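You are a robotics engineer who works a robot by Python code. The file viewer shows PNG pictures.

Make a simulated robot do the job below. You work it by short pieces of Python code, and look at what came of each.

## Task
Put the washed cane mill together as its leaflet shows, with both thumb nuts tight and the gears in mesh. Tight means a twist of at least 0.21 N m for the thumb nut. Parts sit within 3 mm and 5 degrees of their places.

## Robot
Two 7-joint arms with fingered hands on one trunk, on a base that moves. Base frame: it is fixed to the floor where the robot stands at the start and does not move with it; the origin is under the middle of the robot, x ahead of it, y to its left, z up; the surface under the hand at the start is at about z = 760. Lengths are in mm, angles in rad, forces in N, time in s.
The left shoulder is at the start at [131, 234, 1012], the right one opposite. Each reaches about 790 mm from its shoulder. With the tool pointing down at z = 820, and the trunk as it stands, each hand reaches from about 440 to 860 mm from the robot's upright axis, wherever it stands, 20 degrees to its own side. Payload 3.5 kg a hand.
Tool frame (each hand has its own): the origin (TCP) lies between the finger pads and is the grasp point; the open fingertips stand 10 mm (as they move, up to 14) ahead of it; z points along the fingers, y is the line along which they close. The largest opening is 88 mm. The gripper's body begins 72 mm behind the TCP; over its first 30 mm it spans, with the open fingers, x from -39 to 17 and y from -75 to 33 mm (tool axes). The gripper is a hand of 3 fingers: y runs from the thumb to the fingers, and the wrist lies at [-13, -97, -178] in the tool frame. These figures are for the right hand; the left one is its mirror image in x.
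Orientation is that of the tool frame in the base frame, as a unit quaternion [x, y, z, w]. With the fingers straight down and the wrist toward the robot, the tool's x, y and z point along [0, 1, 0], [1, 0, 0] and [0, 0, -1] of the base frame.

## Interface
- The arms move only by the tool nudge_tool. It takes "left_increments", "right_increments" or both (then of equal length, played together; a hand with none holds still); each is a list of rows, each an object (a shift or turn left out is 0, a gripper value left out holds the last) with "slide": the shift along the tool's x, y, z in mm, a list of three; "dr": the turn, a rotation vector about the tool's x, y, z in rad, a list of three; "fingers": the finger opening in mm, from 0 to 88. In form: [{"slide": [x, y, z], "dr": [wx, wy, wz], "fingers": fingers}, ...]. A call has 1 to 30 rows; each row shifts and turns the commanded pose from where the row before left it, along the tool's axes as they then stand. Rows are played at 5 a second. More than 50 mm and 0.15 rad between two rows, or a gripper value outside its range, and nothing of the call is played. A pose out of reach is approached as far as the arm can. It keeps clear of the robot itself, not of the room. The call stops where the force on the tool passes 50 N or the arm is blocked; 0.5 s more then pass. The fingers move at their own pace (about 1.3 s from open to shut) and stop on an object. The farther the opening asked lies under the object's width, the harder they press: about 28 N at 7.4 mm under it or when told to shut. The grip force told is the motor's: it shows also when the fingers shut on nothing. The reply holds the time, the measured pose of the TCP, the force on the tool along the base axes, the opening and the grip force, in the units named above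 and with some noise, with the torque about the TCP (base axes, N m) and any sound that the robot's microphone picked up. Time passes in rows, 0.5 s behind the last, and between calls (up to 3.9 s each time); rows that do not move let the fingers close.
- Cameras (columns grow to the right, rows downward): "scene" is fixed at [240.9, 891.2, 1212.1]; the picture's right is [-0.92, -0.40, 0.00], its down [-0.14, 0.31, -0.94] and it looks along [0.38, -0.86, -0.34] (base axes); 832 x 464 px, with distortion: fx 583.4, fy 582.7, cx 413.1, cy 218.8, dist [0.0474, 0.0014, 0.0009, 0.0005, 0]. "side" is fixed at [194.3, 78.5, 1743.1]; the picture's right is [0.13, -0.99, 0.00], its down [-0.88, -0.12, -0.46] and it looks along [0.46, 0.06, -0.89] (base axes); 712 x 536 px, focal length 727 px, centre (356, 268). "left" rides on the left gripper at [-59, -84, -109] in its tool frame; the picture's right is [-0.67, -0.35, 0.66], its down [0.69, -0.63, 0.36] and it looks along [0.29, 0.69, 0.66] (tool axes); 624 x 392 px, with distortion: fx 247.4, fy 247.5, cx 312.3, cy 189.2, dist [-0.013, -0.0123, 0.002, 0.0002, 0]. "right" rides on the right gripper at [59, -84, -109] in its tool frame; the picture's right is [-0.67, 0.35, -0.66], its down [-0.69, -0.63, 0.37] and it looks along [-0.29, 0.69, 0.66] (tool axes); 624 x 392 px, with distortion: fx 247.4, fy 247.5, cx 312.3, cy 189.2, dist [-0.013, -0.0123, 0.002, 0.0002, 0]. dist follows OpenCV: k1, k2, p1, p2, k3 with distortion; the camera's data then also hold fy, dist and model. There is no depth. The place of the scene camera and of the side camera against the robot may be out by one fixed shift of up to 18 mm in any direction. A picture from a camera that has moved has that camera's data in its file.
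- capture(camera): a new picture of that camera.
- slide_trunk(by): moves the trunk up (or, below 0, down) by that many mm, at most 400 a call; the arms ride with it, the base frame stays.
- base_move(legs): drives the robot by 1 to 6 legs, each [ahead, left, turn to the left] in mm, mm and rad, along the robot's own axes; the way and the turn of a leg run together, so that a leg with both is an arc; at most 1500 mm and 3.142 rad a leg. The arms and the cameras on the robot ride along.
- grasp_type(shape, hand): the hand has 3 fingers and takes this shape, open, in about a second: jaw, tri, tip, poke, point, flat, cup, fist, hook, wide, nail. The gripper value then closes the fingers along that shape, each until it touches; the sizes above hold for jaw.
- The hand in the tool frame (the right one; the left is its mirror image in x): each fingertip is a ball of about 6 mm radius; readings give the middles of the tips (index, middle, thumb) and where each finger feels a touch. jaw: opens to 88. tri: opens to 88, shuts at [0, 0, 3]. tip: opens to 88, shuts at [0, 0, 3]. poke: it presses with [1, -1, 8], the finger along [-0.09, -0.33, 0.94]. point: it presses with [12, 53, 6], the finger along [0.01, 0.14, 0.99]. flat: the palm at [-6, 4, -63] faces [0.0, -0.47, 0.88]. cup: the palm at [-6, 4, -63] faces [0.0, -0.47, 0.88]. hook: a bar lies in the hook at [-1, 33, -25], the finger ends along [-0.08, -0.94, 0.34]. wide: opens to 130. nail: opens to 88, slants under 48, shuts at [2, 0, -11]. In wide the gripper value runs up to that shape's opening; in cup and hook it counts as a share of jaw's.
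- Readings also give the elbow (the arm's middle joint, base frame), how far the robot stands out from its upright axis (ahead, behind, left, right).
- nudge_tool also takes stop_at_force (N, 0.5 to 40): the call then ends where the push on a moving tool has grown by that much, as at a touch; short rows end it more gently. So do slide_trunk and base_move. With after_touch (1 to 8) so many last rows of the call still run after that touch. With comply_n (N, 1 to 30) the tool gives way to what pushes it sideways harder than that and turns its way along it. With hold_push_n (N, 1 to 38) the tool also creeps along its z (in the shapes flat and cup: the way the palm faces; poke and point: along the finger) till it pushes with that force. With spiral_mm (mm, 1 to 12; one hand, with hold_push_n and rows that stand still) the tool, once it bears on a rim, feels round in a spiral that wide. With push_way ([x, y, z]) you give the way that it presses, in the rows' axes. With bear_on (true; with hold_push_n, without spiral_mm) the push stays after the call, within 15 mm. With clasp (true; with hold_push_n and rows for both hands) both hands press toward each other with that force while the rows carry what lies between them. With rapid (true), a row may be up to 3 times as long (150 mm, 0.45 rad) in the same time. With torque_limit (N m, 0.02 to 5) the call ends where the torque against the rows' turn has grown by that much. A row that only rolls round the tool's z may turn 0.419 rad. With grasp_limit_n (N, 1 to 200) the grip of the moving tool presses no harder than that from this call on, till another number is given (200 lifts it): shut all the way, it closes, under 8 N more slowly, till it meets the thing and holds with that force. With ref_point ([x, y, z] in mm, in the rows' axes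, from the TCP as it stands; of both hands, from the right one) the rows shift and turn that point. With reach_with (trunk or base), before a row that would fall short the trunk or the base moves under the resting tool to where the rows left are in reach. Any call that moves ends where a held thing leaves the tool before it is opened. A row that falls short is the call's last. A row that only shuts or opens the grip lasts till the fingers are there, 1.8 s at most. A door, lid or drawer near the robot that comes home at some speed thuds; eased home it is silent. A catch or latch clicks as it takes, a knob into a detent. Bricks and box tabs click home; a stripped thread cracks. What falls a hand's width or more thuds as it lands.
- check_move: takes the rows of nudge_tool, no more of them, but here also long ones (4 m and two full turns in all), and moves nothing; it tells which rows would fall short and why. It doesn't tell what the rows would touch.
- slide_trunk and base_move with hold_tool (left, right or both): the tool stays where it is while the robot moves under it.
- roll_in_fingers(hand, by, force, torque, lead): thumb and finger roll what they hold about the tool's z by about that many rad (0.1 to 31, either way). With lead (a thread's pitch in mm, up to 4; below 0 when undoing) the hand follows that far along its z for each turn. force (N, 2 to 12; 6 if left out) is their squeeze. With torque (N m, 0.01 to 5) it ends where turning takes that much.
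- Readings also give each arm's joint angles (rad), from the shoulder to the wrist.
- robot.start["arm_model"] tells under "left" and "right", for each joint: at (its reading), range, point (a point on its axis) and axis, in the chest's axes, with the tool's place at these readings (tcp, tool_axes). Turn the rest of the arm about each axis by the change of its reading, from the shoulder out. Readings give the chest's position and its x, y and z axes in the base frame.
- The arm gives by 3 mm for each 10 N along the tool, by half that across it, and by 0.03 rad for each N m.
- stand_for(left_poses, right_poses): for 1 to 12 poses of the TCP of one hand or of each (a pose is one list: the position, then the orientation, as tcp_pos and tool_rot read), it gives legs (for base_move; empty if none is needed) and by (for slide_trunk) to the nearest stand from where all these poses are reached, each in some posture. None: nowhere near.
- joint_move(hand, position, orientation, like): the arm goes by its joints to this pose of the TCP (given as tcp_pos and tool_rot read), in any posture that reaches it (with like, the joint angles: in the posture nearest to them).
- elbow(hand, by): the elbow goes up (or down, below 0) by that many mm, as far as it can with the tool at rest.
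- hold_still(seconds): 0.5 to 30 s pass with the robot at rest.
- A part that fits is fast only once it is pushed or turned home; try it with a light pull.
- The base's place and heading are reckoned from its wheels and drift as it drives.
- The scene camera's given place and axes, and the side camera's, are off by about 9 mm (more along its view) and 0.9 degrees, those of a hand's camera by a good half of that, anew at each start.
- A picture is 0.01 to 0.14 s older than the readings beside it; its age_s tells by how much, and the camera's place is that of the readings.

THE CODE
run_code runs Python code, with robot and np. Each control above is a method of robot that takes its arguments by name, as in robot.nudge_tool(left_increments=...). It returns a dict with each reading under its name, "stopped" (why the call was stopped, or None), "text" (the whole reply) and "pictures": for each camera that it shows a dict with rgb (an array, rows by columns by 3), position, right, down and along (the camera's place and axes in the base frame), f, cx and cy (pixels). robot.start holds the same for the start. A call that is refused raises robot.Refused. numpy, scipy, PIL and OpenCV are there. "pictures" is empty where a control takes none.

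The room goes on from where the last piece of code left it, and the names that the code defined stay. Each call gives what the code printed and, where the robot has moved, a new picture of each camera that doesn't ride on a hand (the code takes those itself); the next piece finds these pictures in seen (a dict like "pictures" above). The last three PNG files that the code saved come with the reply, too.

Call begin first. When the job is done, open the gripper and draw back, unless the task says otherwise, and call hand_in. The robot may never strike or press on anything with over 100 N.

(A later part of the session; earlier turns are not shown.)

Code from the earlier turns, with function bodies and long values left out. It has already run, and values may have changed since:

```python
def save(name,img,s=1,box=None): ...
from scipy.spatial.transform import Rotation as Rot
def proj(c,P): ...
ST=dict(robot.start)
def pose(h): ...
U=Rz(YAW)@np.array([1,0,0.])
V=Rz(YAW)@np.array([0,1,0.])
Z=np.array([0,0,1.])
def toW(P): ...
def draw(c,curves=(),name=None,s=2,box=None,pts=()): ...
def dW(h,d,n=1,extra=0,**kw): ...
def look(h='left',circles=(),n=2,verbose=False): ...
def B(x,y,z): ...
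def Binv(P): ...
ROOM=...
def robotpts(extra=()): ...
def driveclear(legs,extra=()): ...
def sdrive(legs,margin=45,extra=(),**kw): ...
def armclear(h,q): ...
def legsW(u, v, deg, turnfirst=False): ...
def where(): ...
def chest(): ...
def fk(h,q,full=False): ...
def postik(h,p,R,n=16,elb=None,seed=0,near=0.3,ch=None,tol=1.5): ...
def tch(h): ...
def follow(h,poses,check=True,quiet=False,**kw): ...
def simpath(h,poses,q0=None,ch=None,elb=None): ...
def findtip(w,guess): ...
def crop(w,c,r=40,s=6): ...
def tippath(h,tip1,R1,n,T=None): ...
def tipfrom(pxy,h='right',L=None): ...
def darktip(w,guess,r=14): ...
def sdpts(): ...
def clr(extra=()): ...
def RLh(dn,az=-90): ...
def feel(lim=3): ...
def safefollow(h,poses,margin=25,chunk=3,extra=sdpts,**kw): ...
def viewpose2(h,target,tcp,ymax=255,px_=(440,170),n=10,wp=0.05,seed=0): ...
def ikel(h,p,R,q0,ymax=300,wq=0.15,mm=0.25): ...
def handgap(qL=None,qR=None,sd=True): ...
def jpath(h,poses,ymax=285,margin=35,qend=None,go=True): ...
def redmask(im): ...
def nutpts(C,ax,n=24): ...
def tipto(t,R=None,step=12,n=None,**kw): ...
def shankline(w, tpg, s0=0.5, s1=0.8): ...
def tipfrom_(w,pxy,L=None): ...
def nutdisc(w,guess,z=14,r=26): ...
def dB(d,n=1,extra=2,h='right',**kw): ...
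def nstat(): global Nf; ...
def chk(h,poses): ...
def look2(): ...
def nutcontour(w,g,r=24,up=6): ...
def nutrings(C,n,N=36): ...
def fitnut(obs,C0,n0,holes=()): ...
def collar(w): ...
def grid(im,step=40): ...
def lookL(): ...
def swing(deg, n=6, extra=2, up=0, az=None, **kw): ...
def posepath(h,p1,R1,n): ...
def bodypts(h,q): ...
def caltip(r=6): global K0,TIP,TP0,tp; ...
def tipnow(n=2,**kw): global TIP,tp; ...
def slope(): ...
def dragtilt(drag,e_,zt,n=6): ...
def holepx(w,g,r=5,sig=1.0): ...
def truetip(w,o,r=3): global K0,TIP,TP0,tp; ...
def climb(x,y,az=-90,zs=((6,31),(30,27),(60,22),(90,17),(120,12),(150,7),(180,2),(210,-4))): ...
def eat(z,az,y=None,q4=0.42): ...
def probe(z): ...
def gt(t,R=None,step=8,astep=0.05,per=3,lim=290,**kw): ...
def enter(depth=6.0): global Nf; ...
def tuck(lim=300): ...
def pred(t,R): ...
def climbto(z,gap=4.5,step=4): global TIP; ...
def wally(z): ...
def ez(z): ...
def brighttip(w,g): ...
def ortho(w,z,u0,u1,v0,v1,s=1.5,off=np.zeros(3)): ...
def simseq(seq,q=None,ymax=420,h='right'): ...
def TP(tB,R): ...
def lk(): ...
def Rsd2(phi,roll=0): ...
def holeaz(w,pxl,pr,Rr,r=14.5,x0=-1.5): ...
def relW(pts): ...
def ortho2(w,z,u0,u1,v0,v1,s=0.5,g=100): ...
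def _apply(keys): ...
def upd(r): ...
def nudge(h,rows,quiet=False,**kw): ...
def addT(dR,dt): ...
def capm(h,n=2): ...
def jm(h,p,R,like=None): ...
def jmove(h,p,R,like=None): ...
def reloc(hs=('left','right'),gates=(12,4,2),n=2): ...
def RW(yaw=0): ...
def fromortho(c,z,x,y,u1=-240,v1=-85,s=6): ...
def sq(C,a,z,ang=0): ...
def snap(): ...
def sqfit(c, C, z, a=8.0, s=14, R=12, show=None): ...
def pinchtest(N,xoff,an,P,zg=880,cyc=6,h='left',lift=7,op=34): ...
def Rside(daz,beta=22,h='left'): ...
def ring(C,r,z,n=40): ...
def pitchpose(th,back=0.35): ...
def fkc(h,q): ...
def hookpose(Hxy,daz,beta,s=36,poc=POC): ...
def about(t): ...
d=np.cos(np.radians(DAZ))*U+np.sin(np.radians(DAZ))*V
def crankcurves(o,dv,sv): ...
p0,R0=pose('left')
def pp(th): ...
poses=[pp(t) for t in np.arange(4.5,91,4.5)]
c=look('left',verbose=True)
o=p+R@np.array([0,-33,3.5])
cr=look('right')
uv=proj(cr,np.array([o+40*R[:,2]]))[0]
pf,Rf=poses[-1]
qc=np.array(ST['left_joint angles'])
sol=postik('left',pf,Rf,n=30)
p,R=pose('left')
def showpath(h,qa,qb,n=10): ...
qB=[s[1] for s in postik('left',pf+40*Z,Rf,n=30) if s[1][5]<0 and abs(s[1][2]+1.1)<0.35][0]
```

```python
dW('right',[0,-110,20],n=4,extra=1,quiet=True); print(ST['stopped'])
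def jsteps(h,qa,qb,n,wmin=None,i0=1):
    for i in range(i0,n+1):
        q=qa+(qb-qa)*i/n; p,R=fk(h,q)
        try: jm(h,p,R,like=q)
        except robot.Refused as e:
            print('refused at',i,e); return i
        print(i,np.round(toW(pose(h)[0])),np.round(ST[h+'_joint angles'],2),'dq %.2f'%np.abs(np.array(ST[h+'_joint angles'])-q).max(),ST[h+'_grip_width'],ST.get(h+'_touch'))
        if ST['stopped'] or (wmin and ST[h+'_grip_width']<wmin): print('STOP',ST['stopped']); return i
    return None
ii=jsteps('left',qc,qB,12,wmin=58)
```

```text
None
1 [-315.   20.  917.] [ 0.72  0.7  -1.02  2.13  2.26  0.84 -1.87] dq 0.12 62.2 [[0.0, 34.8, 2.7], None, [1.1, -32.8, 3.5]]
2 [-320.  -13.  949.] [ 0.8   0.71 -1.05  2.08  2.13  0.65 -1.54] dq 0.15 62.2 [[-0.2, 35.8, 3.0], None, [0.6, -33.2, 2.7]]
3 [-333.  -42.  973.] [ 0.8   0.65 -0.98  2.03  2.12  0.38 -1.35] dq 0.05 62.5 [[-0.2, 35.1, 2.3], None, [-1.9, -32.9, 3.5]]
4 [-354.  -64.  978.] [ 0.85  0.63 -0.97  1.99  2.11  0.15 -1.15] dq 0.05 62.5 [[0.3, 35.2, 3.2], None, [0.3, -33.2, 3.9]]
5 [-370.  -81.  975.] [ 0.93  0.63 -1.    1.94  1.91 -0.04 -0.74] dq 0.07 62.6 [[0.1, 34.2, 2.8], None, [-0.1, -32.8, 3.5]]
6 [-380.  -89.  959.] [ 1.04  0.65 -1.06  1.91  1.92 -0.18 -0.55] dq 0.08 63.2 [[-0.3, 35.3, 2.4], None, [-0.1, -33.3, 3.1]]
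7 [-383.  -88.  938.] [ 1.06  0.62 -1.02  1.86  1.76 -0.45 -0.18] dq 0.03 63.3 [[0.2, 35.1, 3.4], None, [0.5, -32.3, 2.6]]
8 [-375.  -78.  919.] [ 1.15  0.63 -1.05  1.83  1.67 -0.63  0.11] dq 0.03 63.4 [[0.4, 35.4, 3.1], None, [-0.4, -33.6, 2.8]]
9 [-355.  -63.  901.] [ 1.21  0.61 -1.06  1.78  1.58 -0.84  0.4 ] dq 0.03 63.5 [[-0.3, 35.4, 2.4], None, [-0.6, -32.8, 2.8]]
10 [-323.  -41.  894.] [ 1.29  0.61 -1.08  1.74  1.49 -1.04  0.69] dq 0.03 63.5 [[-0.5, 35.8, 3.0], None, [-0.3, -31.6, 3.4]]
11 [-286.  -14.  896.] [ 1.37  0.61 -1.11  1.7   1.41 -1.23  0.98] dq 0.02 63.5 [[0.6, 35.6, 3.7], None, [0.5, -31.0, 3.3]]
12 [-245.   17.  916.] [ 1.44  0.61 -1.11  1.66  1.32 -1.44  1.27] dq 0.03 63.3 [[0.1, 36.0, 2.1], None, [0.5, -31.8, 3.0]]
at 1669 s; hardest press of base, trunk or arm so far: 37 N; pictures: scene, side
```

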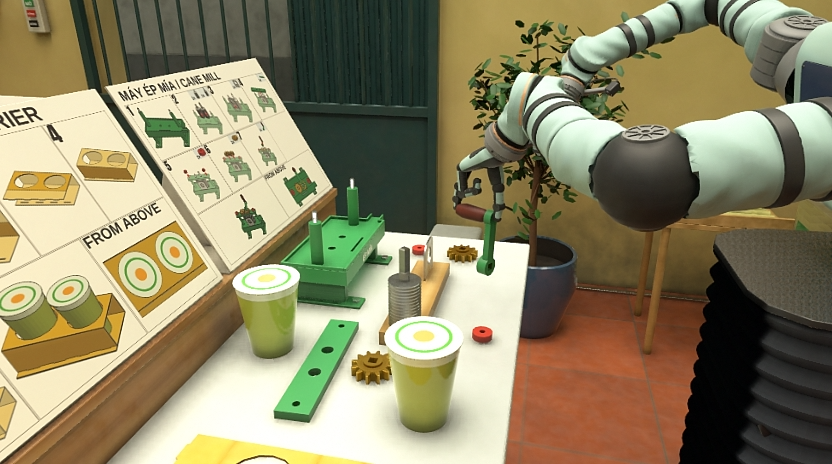

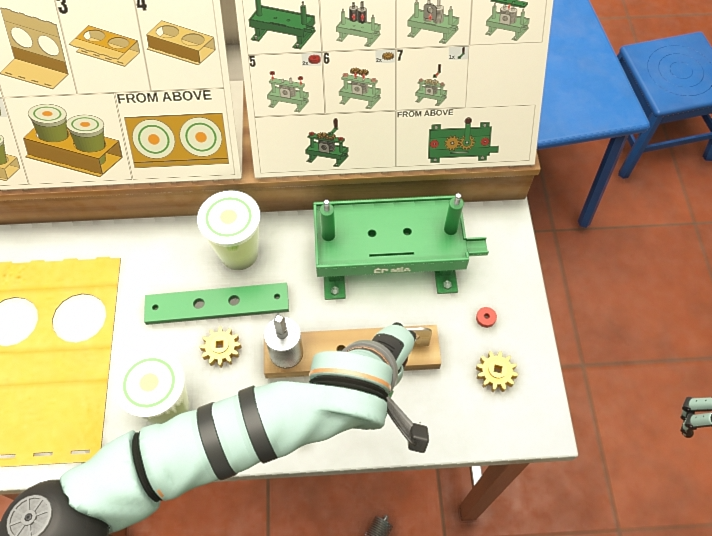

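```python
dW('left',[0,0,-46],n=10,extra=0,stop_at_force=3)
dW('left',[0,0,-12],n=12,extra=0,stop_at_force=1.5); print(toW(pose('left')[0]))
ZH=pose('left')[0][2]-761
dW('left',[0,0,3],n=1,extra=3,quiet=True)
ims=[capm('left')['rgb'][170:330,280:440]]
for N in (19,24):
    nudge('left',[{'fingers':0},{},{}],quiet=True,grasp_limit_n=N); tch('left')
ims.append(capm('left')['rgb'][170:330,280:440])
for i in range(4):
    upd(robot.hold_still(seconds=5)); tch('left')
    if abs(ST['left_fingertips'][2][0])>4: break
ims.append(capm('left')['rgb'][170:330,280:440])
nudge('left',[{'fingers':0},{},{}],quiet=True,grasp_limit_n=14); tch('left')
save('L.png',np.hstack(ims),s=4)
```

```text
left t=1671.6 p [496.72  76.58 870.8 ] yaw/pitch/roll [-17.37   0.13   0.39] F [-0.6  -0.07 -2.1 ] T [-0.01  0.02  0.01] w 63.3 gf 13.8  
left t=1674.6 p [496.86  75.37 861.  ] yaw/pitch/roll [-17.37   0.29   0.37] F [ 0.59 -0.13 -0.5 ] T [-0.03 -0.03 -0.01] w 64.1 gf 14.0 STOP: stopped in row 12 (left hand): the force on the tool changed by as much as was asked; the commanded pose now lies on the row's line, as far along as the tool got
[-243.13   15.61  861.  ]
   tips [[0.2, 38.2, 3.0], [7.8, -2.0, -49.1], [-0.1, -35.6, 3.0]] touch [[0.1, 35.2, 2.2], None, [-0.3, -32.6, 2.9]] meanF [0.3, -0.05, -1.45] w 63.7 gf 19.4
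   tips [[0.2, 38.2, 3.0], [7.8, -2.0, -49.1], [0.3, -34.6, 2.9]] touch [[0.4, 36.3, 2.9], None, [-0.2, -32.9, 3.4]] meanF [0.05, -0.18, -2.11] w 63.3 gf 23.7
   tips [[0.2, 38.2, 3.0], [7.8, -2.0, -49.1], [0.3, -34.6, 2.9]] touch [[0.0, 35.8, 3.1], None, [-0.8, -31.7, 2.4]] meanF [-0.14, -0.0, -1.92] w 63.3 gf 24.0
   tips [[0.2, 38.2, 3.0], [7.8, -2.0, -49.1], [0.3, -34.6, 2.9]] touch [[0.2, 36.0, 2.3], None, [-0.2, -32.0, 3.0]] meanF [0.01, 0.03, -1.95] w 63.3 gf 24.2
   tips [[0.2, 38.2, 3.0], [7.8, -2.0, -49.1], [0.3, -34.6, 2.9]] touch [[-0.6, 36.5, 3.2], None, [-0.1, -31.7, 3.0]] meanF [-0.13, 0.08, -1.93] w 63.3 gf 23.5
   tips [[0.2, 38.2, 3.0], [7.8, -2.0, -49.1], [0.3, -34.6, 2.9]] touch [[-0.2, 35.9, 3.4], None, [-0.1, -31.9, 2.9]] meanF [0.07, 0.16, -1.9] w 63.3 gf 24.2
   tips [[-1.0, 39.1, 2.2], [7.8, -2.0, -49.1], [0.8, -36.5, 3.2]] touch [[-1.5, 35.9, 3.1], None, [1.2, -31.5, 3.0]] meanF [-0.06, 0.02, -1.75] w 62.2 gf 14.4
at 1698 s; hardest press of base, trunk or arm so far: 37 N; pictures: scene, side, L.png
```

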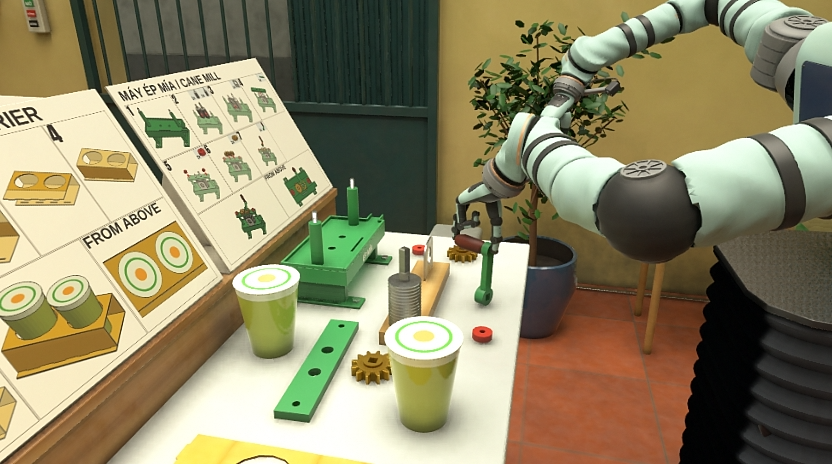

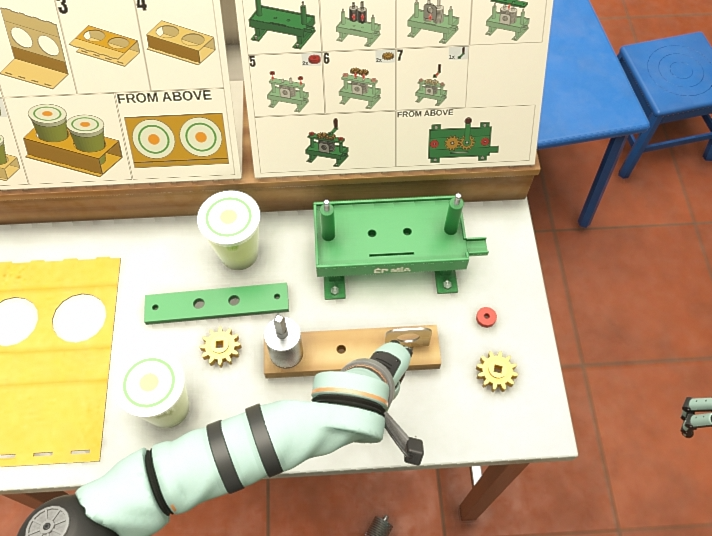

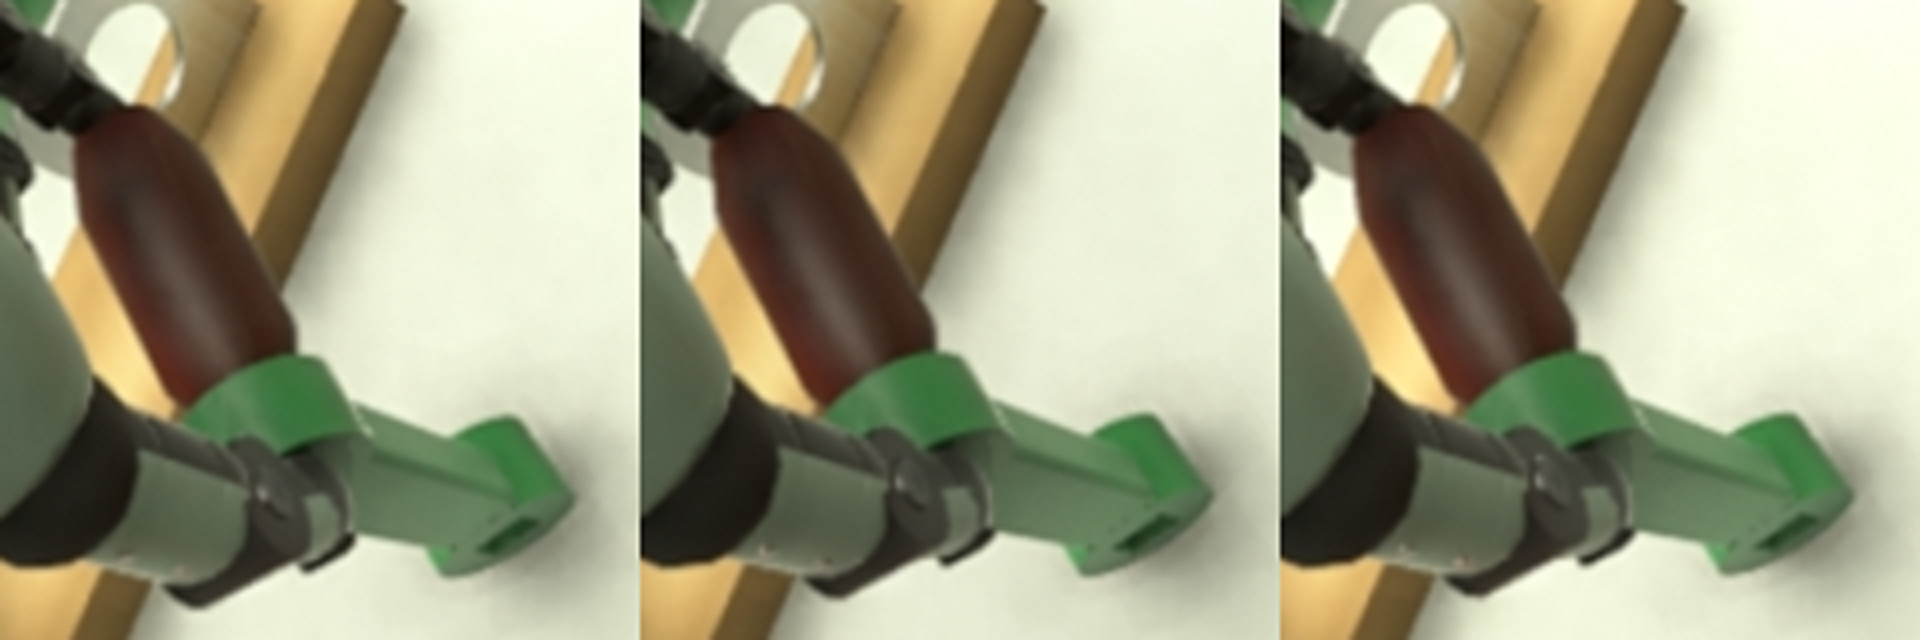

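```python
dW('left',[0,0,50],n=5,quiet=True); print(ST['stopped'])
print(where(), ST['stands out'])
def RB(yaw=0):
    y=B(np.cos(np.radians(yaw))*1000,np.sin(np.radians(yaw))*1000,0)-B(0,0,0); y=y/np.linalg.norm(y)
    return np.c_[np.cross(y,-Z),y,-Z]
p,R=pose('left'); print(Binv(p))
P1=B(360,150,905); P2=B(310,300,760); P3=B(310,300,520)
def seg(pa,Ra,pb,Rb_,n):
    rv=Rot.from_matrix(Ra.T@Rb_).as_rotvec()
    return [(pa+(pb-pa)*t,Ra@Rot.from_rotvec(rv*t).as_matrix()) for t in np.linspace(0,1,n+1)[1:]]
posesL=seg(p,R,P1,RB(-25),5)+seg(P1,RB(-25),P2,RB(-10),5)+seg(P2,RB(-10),P3,RB(0),5)
r=jpath('left',posesL,ymax=450,go=False)
print(r)
```

```text
None
base uv [-806.   18.] hd 1.3
None [601.0, 261.0, 368.0, 593.0]
[562.53 -14.61 913.7 ]
  wp 0 [ 1.37  0.74 -1.11  1.89  1.31 -1.5   1.39] 0.0 [ 362.  349. 1072.] 78 plate gap 308
  wp 1 [ 1.31  0.87 -1.11  2.1   1.3  -1.54  1.5 ] 0.0 [ 344.  387. 1074.] 99 plate gap 330
  wp 2 [ 1.07  0.9  -0.89  2.29  1.32 -1.75  1.53] 0.0 [ 309.  415. 1026.] 111 lroller gap 326
  wp 3 [ 0.58  0.48 -0.37  2.45  1.45 -2.42  1.43] 0.0 [226. 351. 881.] 128 table gap 328
  wp 4 [ 0.44  0.28 -0.16  2.51  1.77 -2.86  1.53] 16.4 [186. 307. 846.] 133 table gap 345
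REJECT
None
at 1699 s; hardest press of base, trunk or arm so far: 37 N; pictures: scene, side
```

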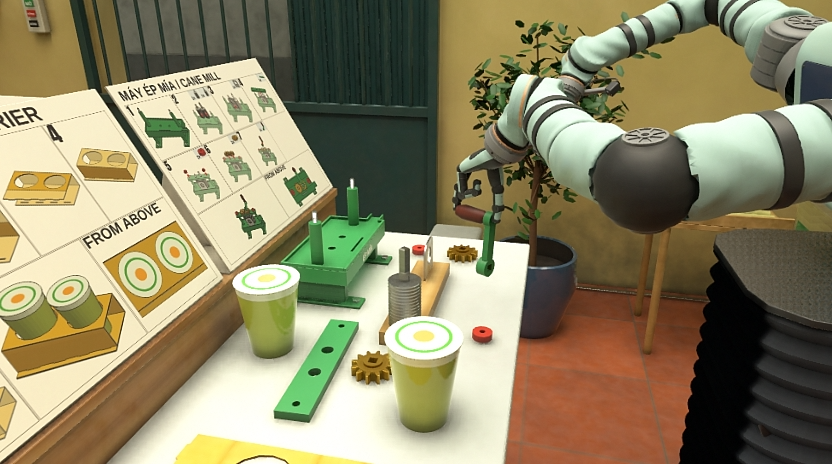

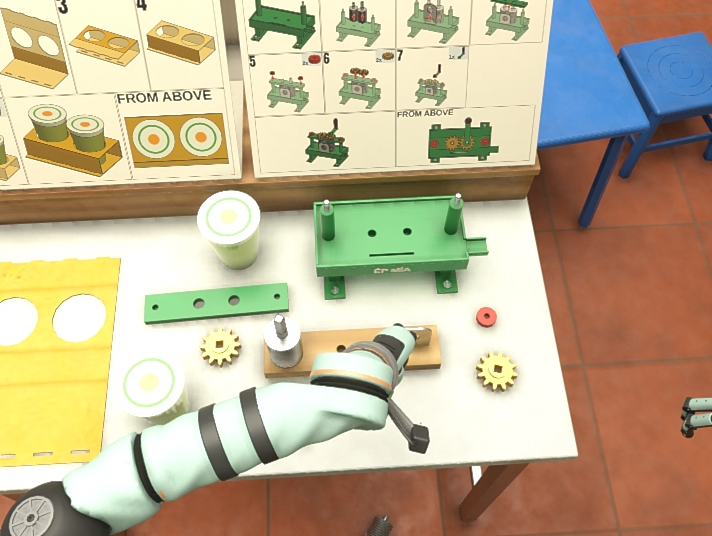

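```python
import dis
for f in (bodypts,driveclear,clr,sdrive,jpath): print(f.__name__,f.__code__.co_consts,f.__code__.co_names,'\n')
t0=ST['time_s']
upd(robot.slide_trunk(by=200)); print(ST['stopped'],ST['time_s']-t0,ST['trunk travel left (down, up)'],Binv(chest()[1]),np.degrees(np.arcsin(-chest()[0][2,0])),Binv(pose('left')[0]),Binv(pose('right')[0])); tch('left')
```

```text
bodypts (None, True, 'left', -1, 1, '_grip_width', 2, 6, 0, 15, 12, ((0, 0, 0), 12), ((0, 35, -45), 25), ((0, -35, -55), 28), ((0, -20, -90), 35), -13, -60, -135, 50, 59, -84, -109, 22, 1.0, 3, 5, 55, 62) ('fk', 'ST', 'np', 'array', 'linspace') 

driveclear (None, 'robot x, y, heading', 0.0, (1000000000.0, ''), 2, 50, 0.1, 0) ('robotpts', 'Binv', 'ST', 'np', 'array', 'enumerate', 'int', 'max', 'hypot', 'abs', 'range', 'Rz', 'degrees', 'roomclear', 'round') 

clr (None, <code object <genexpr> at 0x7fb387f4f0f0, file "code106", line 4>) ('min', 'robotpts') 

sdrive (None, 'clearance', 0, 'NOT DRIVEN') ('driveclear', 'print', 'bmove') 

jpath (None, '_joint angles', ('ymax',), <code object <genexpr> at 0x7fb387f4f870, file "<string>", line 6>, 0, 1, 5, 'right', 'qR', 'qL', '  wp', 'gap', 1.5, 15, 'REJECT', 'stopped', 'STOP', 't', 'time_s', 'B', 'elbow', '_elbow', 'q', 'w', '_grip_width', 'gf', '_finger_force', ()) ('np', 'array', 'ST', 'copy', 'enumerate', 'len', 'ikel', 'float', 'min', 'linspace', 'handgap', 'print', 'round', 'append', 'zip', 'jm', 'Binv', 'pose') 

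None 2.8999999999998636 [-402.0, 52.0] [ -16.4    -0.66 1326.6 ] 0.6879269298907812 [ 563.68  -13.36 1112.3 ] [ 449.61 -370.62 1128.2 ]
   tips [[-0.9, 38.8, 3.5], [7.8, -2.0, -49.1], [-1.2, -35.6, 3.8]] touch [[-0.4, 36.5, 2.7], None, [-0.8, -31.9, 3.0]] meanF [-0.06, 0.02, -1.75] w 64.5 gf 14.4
at 1702 s; hardest press of base, trunk or arm so far: 37 N; pictures: scene, side
```

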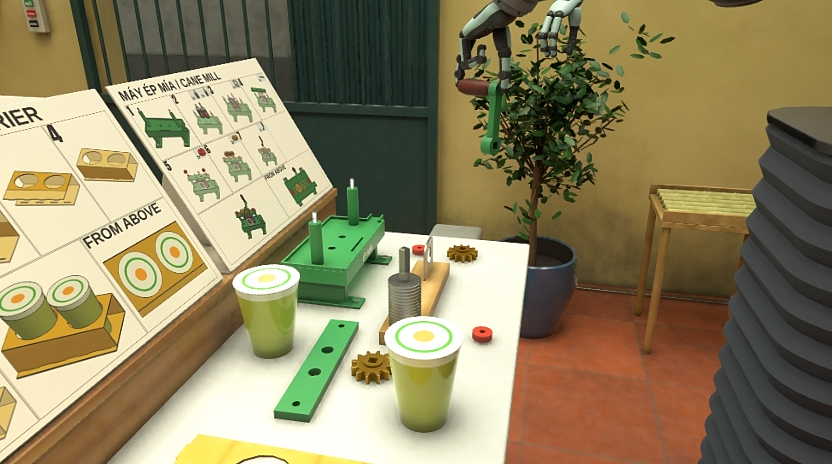

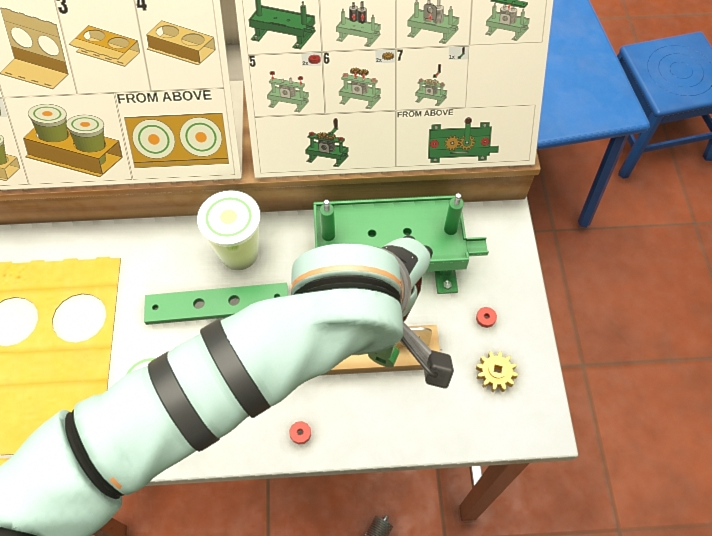

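```python
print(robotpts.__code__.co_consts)
legs=legsW(-777,29,-37); print(legs, driveclear(legs))
print(Binv(ST['right_elbow']),np.round(ST['right_joint angles'],2))
for k in ('pot','canerack','legFR','roller','counter','cooler','cart'): print(k,ROOM[k])
```

```text
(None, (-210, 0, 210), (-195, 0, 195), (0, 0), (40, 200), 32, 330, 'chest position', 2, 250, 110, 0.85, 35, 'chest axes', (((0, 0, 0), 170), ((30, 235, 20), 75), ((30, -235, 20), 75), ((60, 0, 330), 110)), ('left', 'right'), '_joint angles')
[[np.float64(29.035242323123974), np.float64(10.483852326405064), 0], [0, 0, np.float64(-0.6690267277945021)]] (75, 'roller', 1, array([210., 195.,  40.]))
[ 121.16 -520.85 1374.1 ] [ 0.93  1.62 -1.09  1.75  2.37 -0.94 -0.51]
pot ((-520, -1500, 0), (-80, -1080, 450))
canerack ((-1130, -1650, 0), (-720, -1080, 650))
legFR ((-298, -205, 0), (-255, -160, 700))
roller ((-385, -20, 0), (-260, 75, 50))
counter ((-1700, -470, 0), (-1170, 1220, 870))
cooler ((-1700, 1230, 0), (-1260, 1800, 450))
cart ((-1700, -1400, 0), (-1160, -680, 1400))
at 1702 s; hardest press of base, trunk or arm so far: 37 N; pictures: none, as the robot has not moved
```

```python
sdrive(legs); print(ST['stopped']); where(); tch('left')
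print(toW(pose('left')[0]),toW(pose('right')[0]))
c=capm('left'); save('L.png',c['rgb'],s=2); c=capm('right'); save('R.png',c['rgb'],s=2)
```

```text
clearance (75, 'roller', 1, array([210., 195.,  40.]))
base [-23.95, 0.53, -0.46818] stop None [602.0, 247.0, 351.0, 593.0]
None
base uv [-769.   36.] hd -37.2
   tips [[-0.9, 38.8, 3.5], [7.8, -2.0, -49.1], [-0.5, -35.8, 2.4]] touch [[-0.1, 36.1, 3.2], None, [-0.9, -32.2, 3.0]] meanF [-0.06, 0.02, -1.75] w 62.6 gf 14.4
[-334.21 -317.05 1112.6 ] [-640.65 -532.88 1128.9 ]
at 1705 s; hardest press of base, trunk or arm so far: 37 N; pictures: scene, side, L.png, R.png
```

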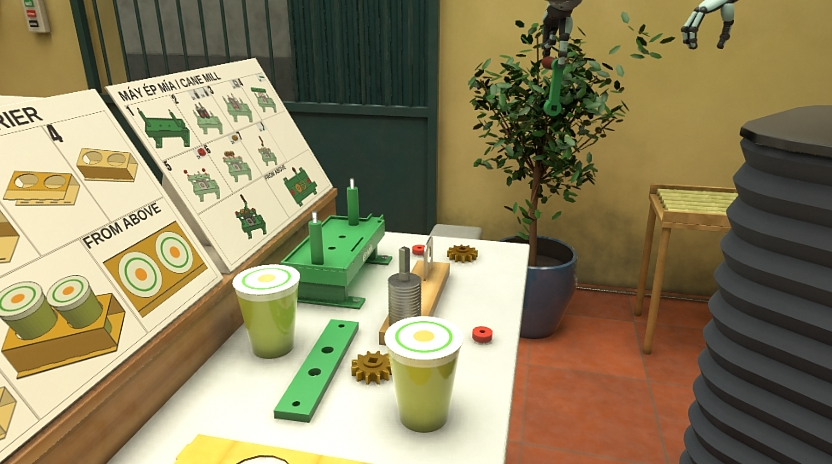

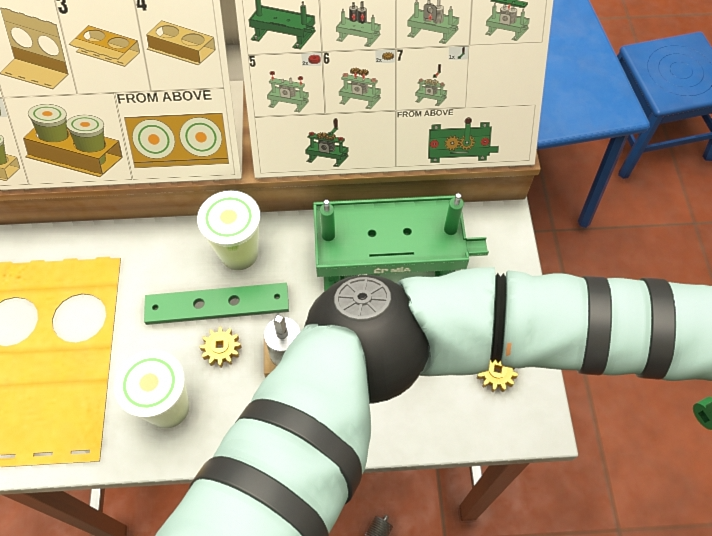

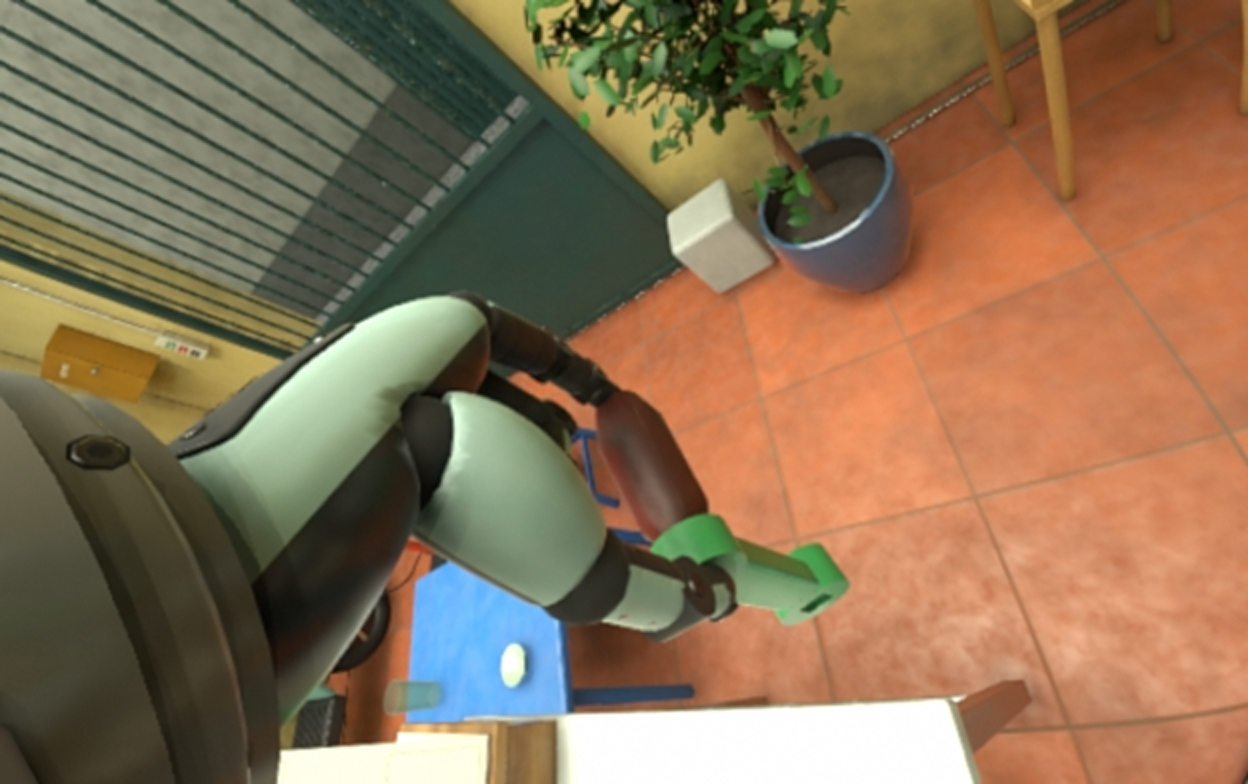

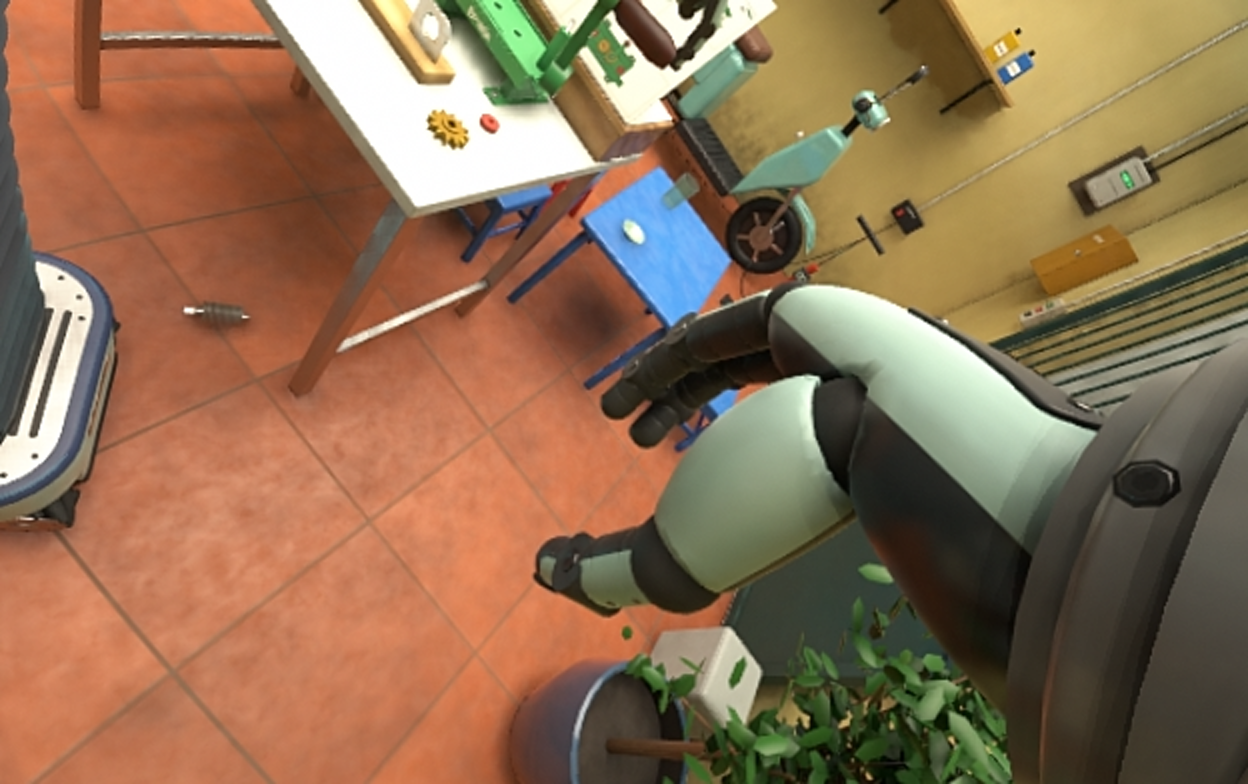

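```python
p,R=pose('left')
PS=B(401,310,1000); print(toW(PS))
posesL=seg(p,R,PS,RB(0),6)
r=jpath('left',posesL,ymax=500,go=False)
```

```text
[-262.08   40.26 1000.  ]
  wp 0 [ 1.13  0.62 -1.03  1.61  1.24 -1.41  1.17] 0.0 [ 302.  332. 1251.] 315 lroller gap 321
  wp 1 [ 1.02  0.77 -1.02  1.8   1.18 -1.43  1.28] 0.0 [ 274.  382. 1241.] 295 table gap 352
  wp 2 [ 0.9   0.92 -1.    1.95  1.12 -1.41  1.36] 0.0 [ 239.  426. 1236.] 259 plate gap 352
  wp 3 [ 0.77  1.07 -0.97  2.05  1.05 -1.35  1.4 ] 0.0 [ 197.  464. 1239.] 215 plate gap 353
  wp 4 [ 0.63  1.22 -0.94  2.12  0.96 -1.24  1.44] 0.0 [ 154.  495. 1251.] 184 plate gap 353
  wp 5 [ 0.23  1.19 -0.56  2.13  0.93 -1.26  1.28] 0.0 [  85.  505. 1212.] 142 lroller gap 354
at 1705 s; hardest press of base, trunk or arm so far: 37 N; pictures: none, as the robot has not moved
```

```python
jpath('left',posesL,ymax=500,go=True); tch('left')
reloc()
where()
p,R=pose('left')
PA=B(215,290,930); PB=B(215,290,650)
posesL=seg(p,R,PA,RB(0),5)+seg(PA,RB(0),PB,RB(0),6)
r=jpath('left',posesL,ymax=450,go=False)
```

```text
wp 0 [ 1.13  0.62 -1.03  1.61  1.24 -1.41  1.17] 0.0 [ 302.  332. 1251.] 315 lroller gap 321
  wp 1 [ 1.02  0.77 -1.02  1.8   1.18 -1.43  1.28] 0.0 [ 274.  382. 1241.] 295 table gap 352
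  wp 2 [ 0.9   0.92 -1.    1.95  1.12 -1.41  1.36] 0.0 [ 239.  426. 1236.] 259 plate gap 352
  wp 3 [ 0.77  1.07 -0.97  2.05  1.05 -1.35  1.4 ] 0.0 [ 197.  464. 1239.] 215 plate gap 353
  wp 4 [ 0.63  1.22 -0.94  2.12  0.96 -1.24  1.44] 0.0 [ 154.  495. 1251.] 184 plate gap 353
  wp 5 [ 0.23  1.19 -0.56  2.13  0.93 -1.26  1.28] 0.0 [  85.  505. 1212.] 142 lroller gap 354
left t 1711.3 B [ 401.  310. 1001.] elbow [  84.  507. 1211.] q [0.229, 1.189, -0.555, 2.138, 0.935, -1.267, 1.283] w 63.7 gf 14.1
   tips [[-0.9, 38.8, 3.5], [7.8, -2.0, -49.1], [-0.3, -34.5, 3.4]] touch [[-0.4, 35.9, 2.7], None, [-0.1, -32.5, 3.1]] meanF [-0.06, 0.02, -1.75] w 63.7 gf 14.1
reloc [-2.34 -4.89 -1.  ] [51, 7] med 0.19
base uv [-771.   45.] hd -38.2
base uv [-771.   45.] hd -38.2
  wp 0 [-0.07  0.81 -0.18  2.2   0.9  -1.5   1.  ] 0.0 [  17.  450. 1115.] 135 lroller gap 355
  wp 1 [-0.22  0.73 -0.14  2.28  0.82 -1.48  0.93] 0.0 [ -27.  433. 1102.] 135 lroller gap 355
  wp 2 [-0.37  0.59 -0.08  2.35  0.74 -1.45  0.8 ] 0.0 [ -76.  399. 1088.] 137 lroller gap 355
  wp 3 [-0.52  0.48 -0.05  2.39  0.66 -1.37  0.65] 0.0 [-124.  365. 1088.] 149 lroller gap 354
  wp 4 [-0.67  0.33 -0.02  2.41  0.61 -1.26  0.44] 0.0 [-169.  316. 1093.] 162 table gap 354
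  wp 5 [-0.67  0.24 -0.02  2.26  0.55 -1.1   0.27] 0.0 [-168.  290. 1085.] 119 table gap 354
  wp 6 [-0.65  0.22 -0.05  2.09  0.49 -0.93  0.19] 0.0 [-161.  285. 1080.] 81 table gap 354
  wp 7 [-0.6   0.21 -0.07  1.9   0.44 -0.76  0.12] 0.0 [-149.  284. 1072.] 53 table gap 354
  wp 8 [-0.54  0.21 -0.09  1.7   0.4  -0.59  0.06] 0.0 [-131.  286. 1063.] 45 table gap 354
  wp 9 [-0.46  0.21 -0.12  1.47  0.37 -0.41  0.01] 0.0 [-107.  288. 1053.] 40 table gap 355
  wp 10 [-0.34  0.22 -0.17  1.19  0.35 -0.21 -0.03] 0.0 [ -73.  292. 1042.] 40 table gap 355
at 1711 s; hardest press of base, trunk or arm so far: 37 N; pictures: scene, side
```

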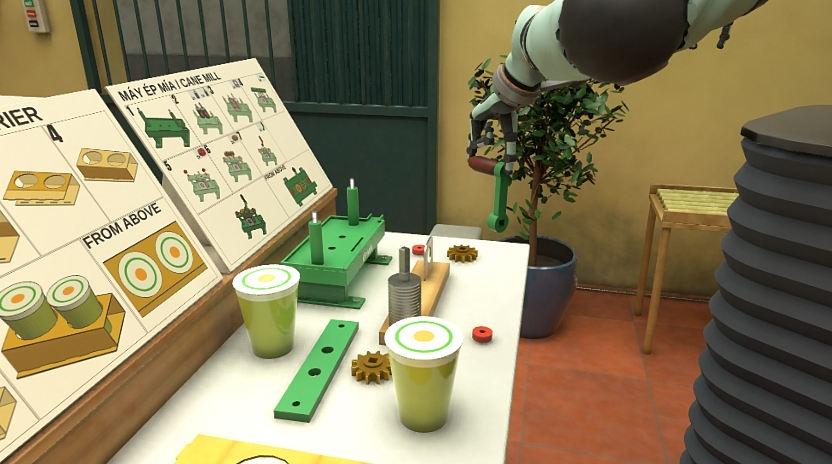

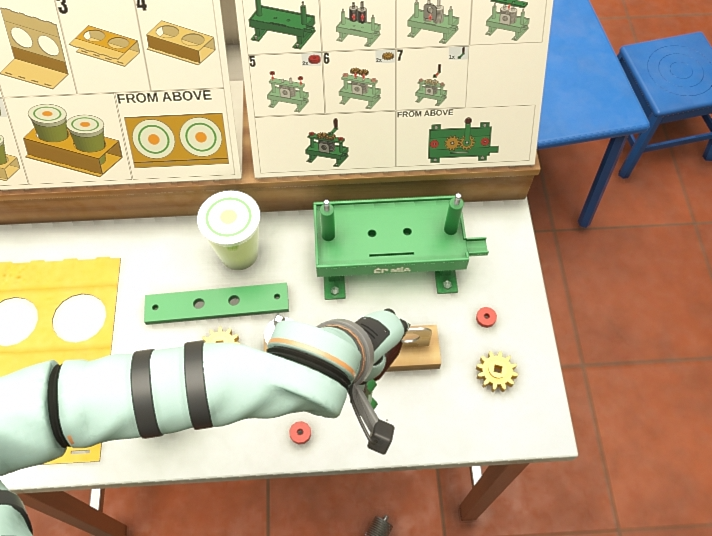

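```python
p,R=pose('left')
PA=B(200,290,920); PB=B(200,290,660)
pz=seg(p,R,PA,RB(0),10)
print(chk('left',pz+seg(PA,RB(0),PB,RB(0),10)))
def stat(h='left'):
    q=np.array(ST[h+'_joint angles']); print(h,'B',np.round(Binv(pose(h)[0]),1),'q',np.round(q,2),'elb',np.round(Binv(ST[h+'_elbow'])),'clr',armclear(h,q),'w',ST[h+'_grip_width'],ST['stopped'] or '')
follow('left',pz,quiet=True); stat()
if not ST['stopped']:
    follow('left',seg(PA,RB(0),PB,RB(0),10),quiet=True); stat(); tch('left')
c=capm('left'); save('L.png',c['rgb'],s=2)
```

```text
ok
left B [199.3 289.2 918. ] q [-0.48  1.15 -0.58  2.42  0.16 -1.09  1.49] elb [ -74.  499. 1208.] clr (np.float64(158.00465195481175), 'table') w 63.7 
left B [202.4 289.7 660.6] q [-0.28  0.55 -0.68  1.3  -0.62 -0.38  1.53] elb [ -57.  378. 1069.] clr (np.float64(52.441717464915996), 'table') w 63.7 
   tips [[-0.9, 38.8, 3.5], [7.8, -2.0, -49.1], [-0.3, -34.5, 3.4]] touch [[0.6, 35.9, 2.5], None, [0.8, -31.9, 2.9]] meanF [-0.06, 0.02, -1.75] w 63.7 gf 14.2
at 1717 s; hardest press of base, trunk or arm so far: 37 N; pictures: scene, side, L.png
```

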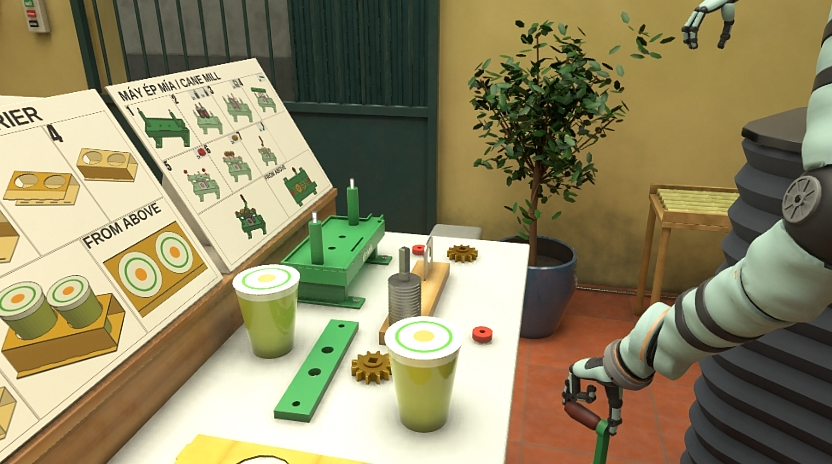

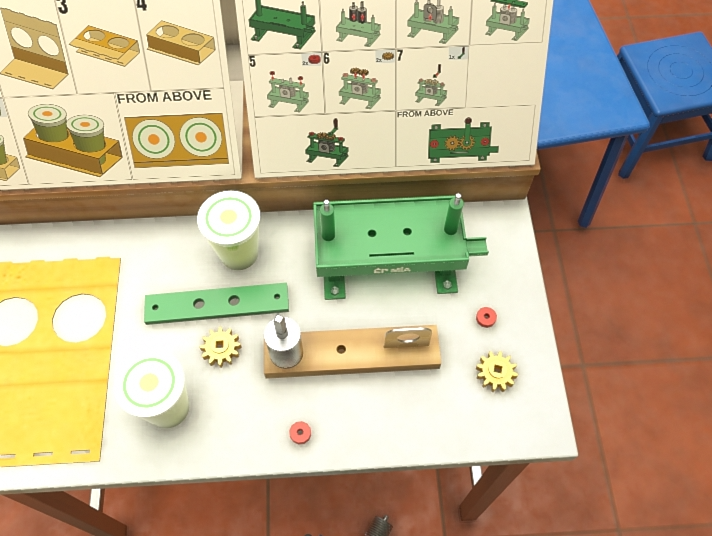

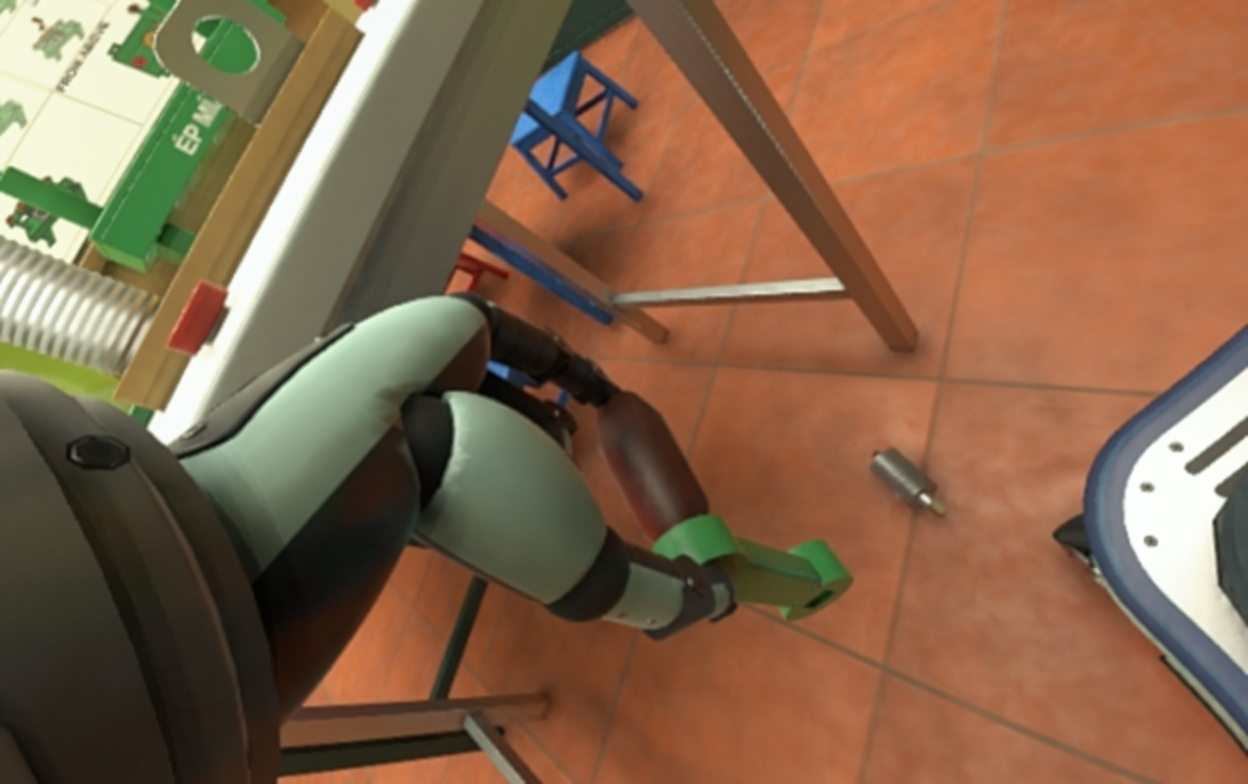

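```python
p,R=pose('right'); print(Binv(p))
PR1=B(420,-200,950); PR2=B(400,-60,740)
posesR=seg(p,R,PR1,RB(70),4)+seg(PR1,RB(70),PR2,RB(90),5)
r=jpath('right',posesR,ymax=450,go=False)
```

```text
[ 443.35 -375.24 1128.8 ]
  wp 0 [ 1.66  1.49 -2.12  1.79  2.66 -0.55 -0.95] 0.0 [ 169. -499. 1422.] 218 cart gap 351
  wp 1 [ 1.58  1.35 -2.12  1.8   2.65 -0.41 -1.05] 0.0 [ 203. -482. 1404.] 251 cart gap 352
  wp 2 [ 1.49  1.2  -2.1   1.78  2.62 -0.29 -1.12] 0.0 [ 236. -461. 1376.] 271 cart gap 352
  wp 3 [ 1.4   1.04 -2.07  1.71  2.59 -0.22 -1.16] 0.0 [ 265. -433. 1342.] 292 table gap 353
  wp 4 [ 1.29  0.92 -2.02  1.6   2.57 -0.22 -1.21] 0.0 [ 278. -412. 1302.] 248 table gap 353
  wp 5 [ 1.19  0.79 -1.96  1.46  2.56 -0.26 -1.27] 0.0 [ 285. -387. 1261.] 208 table gap 354
  wp 6 [ 1.08  0.65 -1.9   1.28  2.56 -0.33 -1.33] 0.0 [ 283. -358. 1217.] 173 table gap 354
  wp 7 [ 0.98  0.49 -1.82  1.05  2.58 -0.44 -1.42] 0.0 [ 273. -321. 1173.] 142 table gap 351
  wp 8 [ 0.86  0.27 -1.71  0.68  2.61 -0.63 -1.55] 0.0 [ 250. -265. 1129.] 119 table gap 313
at 1717 s; hardest press of base, trunk or arm so far: 37 N; pictures: none, as the robot has not moved
```

```python
PR2=B(390,-90,770)
posesR=seg(p,R,PR1,RB(70),3)+seg(PR1,RB(70),PR2,RB(90),4)
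jpath('right',posesR,ymax=450,go=True)
if not ST['stopped']:
    t0=ST['time_s']; upd(robot.slide_trunk(by=-200)); print(ST['stopped'],ST['time_s']-t0,ST['trunk travel left (down, up)'],Binv(chest()[1])); stat(); stat('right'); print(clr())
```

```text
wp 0 [ 1.55  1.47 -2.    1.8   2.55 -0.54 -0.88] 0.0 [ 174. -500. 1406.] 218 cart gap 352
  wp 1 [ 1.52  1.26 -2.11  1.79  2.63 -0.33 -1.1 ] 0.0 [ 226. -469. 1386.] 250 cart gap 352
  wp 2 [ 1.4   1.04 -2.07  1.71  2.58 -0.22 -1.16] 0.0 [ 265. -433. 1341.] 289 cart gap 353
  wp 3 [ 1.28  0.92 -2.01  1.6   2.56 -0.23 -1.22] 0.0 [ 277. -413. 1299.] 248 table gap 353
  wp 4 [ 1.16  0.79 -1.94  1.46  2.54 -0.28 -1.29] 0.0 [ 282. -389. 1255.] 209 table gap 354
  wp 5 [ 1.05  0.64 -1.88  1.27  2.55 -0.36 -1.37] 0.0 [ 278. -359. 1209.] 178 table gap 354
  wp 6 [ 0.94  0.47 -1.8   1.02  2.57 -0.49 -1.48] 0.0 [ 266. -320. 1163.] 151 table gap 342
right t 1725.3 B [389. -90. 770.] elbow [ 261. -329. 1155.] q [0.888, 0.501, -1.698, 1.054, 2.405, -0.518, -1.379] w 42.7 gf 0.1
None 3.0 [-200.0, 254.0] [  23.41   -3.   1123.7 ]
left B [202.2 289.6 461. ] q [-0.38  0.34 -0.29  1.4  -0.3  -0.2   0.75] elb [-76. 323. 860.] clr (np.float64(120.54688229736348), 'table') w 64.3 
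right B [390.8 -89.1 571.8] q [ 0.68  0.61 -1.15  1.35  1.62 -0.77 -0.87] elb [ 237. -370.  897.] clr (np.float64(160.6046323673934), 'table') w 42.7 
(69, 'roller')
at 1728 s; hardest press of base, trunk or arm so far: 37 N; pictures: scene, side
```

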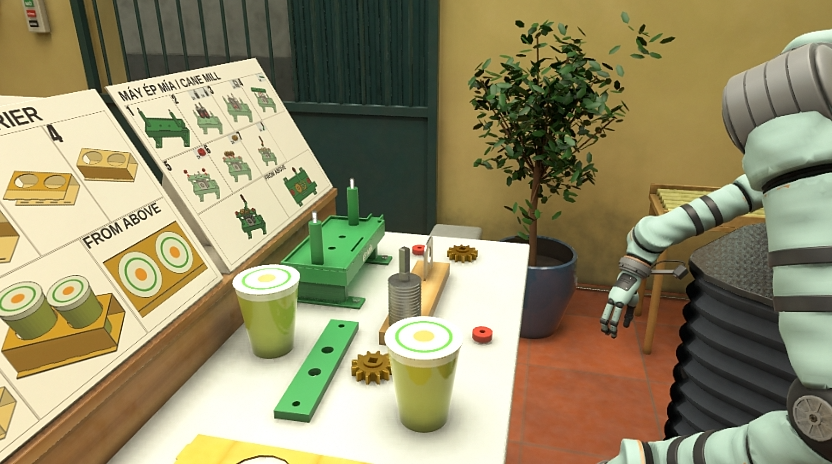

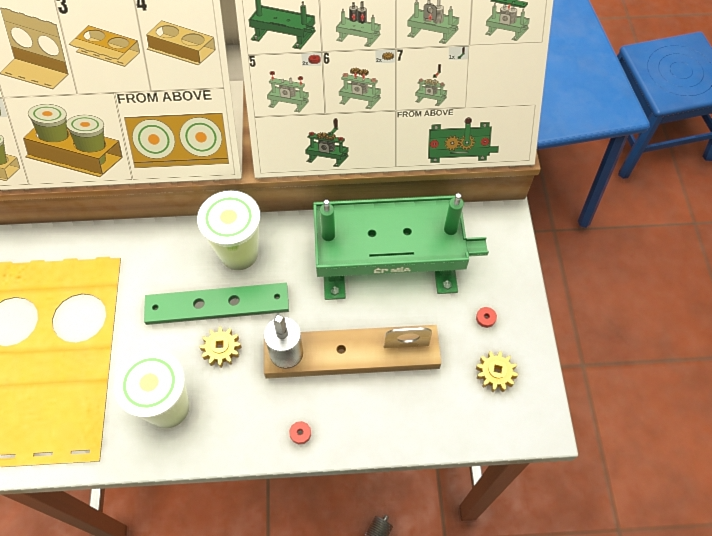

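```python
upd(robot.slide_trunk(by=-120)); print(ST['stopped'],ST['trunk travel left (down, up)'],Binv(chest()[1])); stat(); stat('right'); print(clr())
if not ST['stopped']:
    upd(robot.slide_trunk(by=-85)); print(ST['stopped'],ST['trunk travel left (down, up)'],Binv(chest()[1])); stat(); stat('right'); print(clr())
c=capm('left'); save('L.png',c['rgb'],s=2); c=capm('right'); save('R.png',c['rgb'],s=2)
```

```text
None [-80.0, 374.0] [ 81.41  -3.39 985.1 ]
left B [202.7 291.  342.6] q [-0.39  0.27 -0.17  1.54 -0.08 -0.14  0.4 ] elb [-71. 309. 750.] clr (np.float64(181.71328834453425), 'table') w 64.7 
right B [390.1 -91.  451.8] q [ 0.72  0.76 -1.08  1.66  1.37 -0.8  -0.59] elb [ 261. -406.  752.] clr (np.float64(181.11068930562425), 'legFR') w 42.7 
(69, 'roller')
   !! right hand out of reach, approached as far as the arm can: row 1
None [0.0, 455.0] [126.71  -2.51 885.5 ]
left B [203.1 291.4 261.8] q [-0.38  0.24 -0.12  1.66 -0.02 -0.09  0.28] elb [-67. 301. 674.] clr (np.float64(144.7875764662601), 'table') w 64.6 
right B [389.  -90.4 369.8] q [ 0.84  0.89 -1.11  1.9   1.17 -0.78 -0.34] elb [ 294. -428.  660.] clr (np.float64(181.61031591899697), 'legFR') w 42.7 
(69, 'roller')
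at 1732 s; hardest press of base, trunk or arm so far: 37 N; pictures: scene, side, L.png, R.png
```

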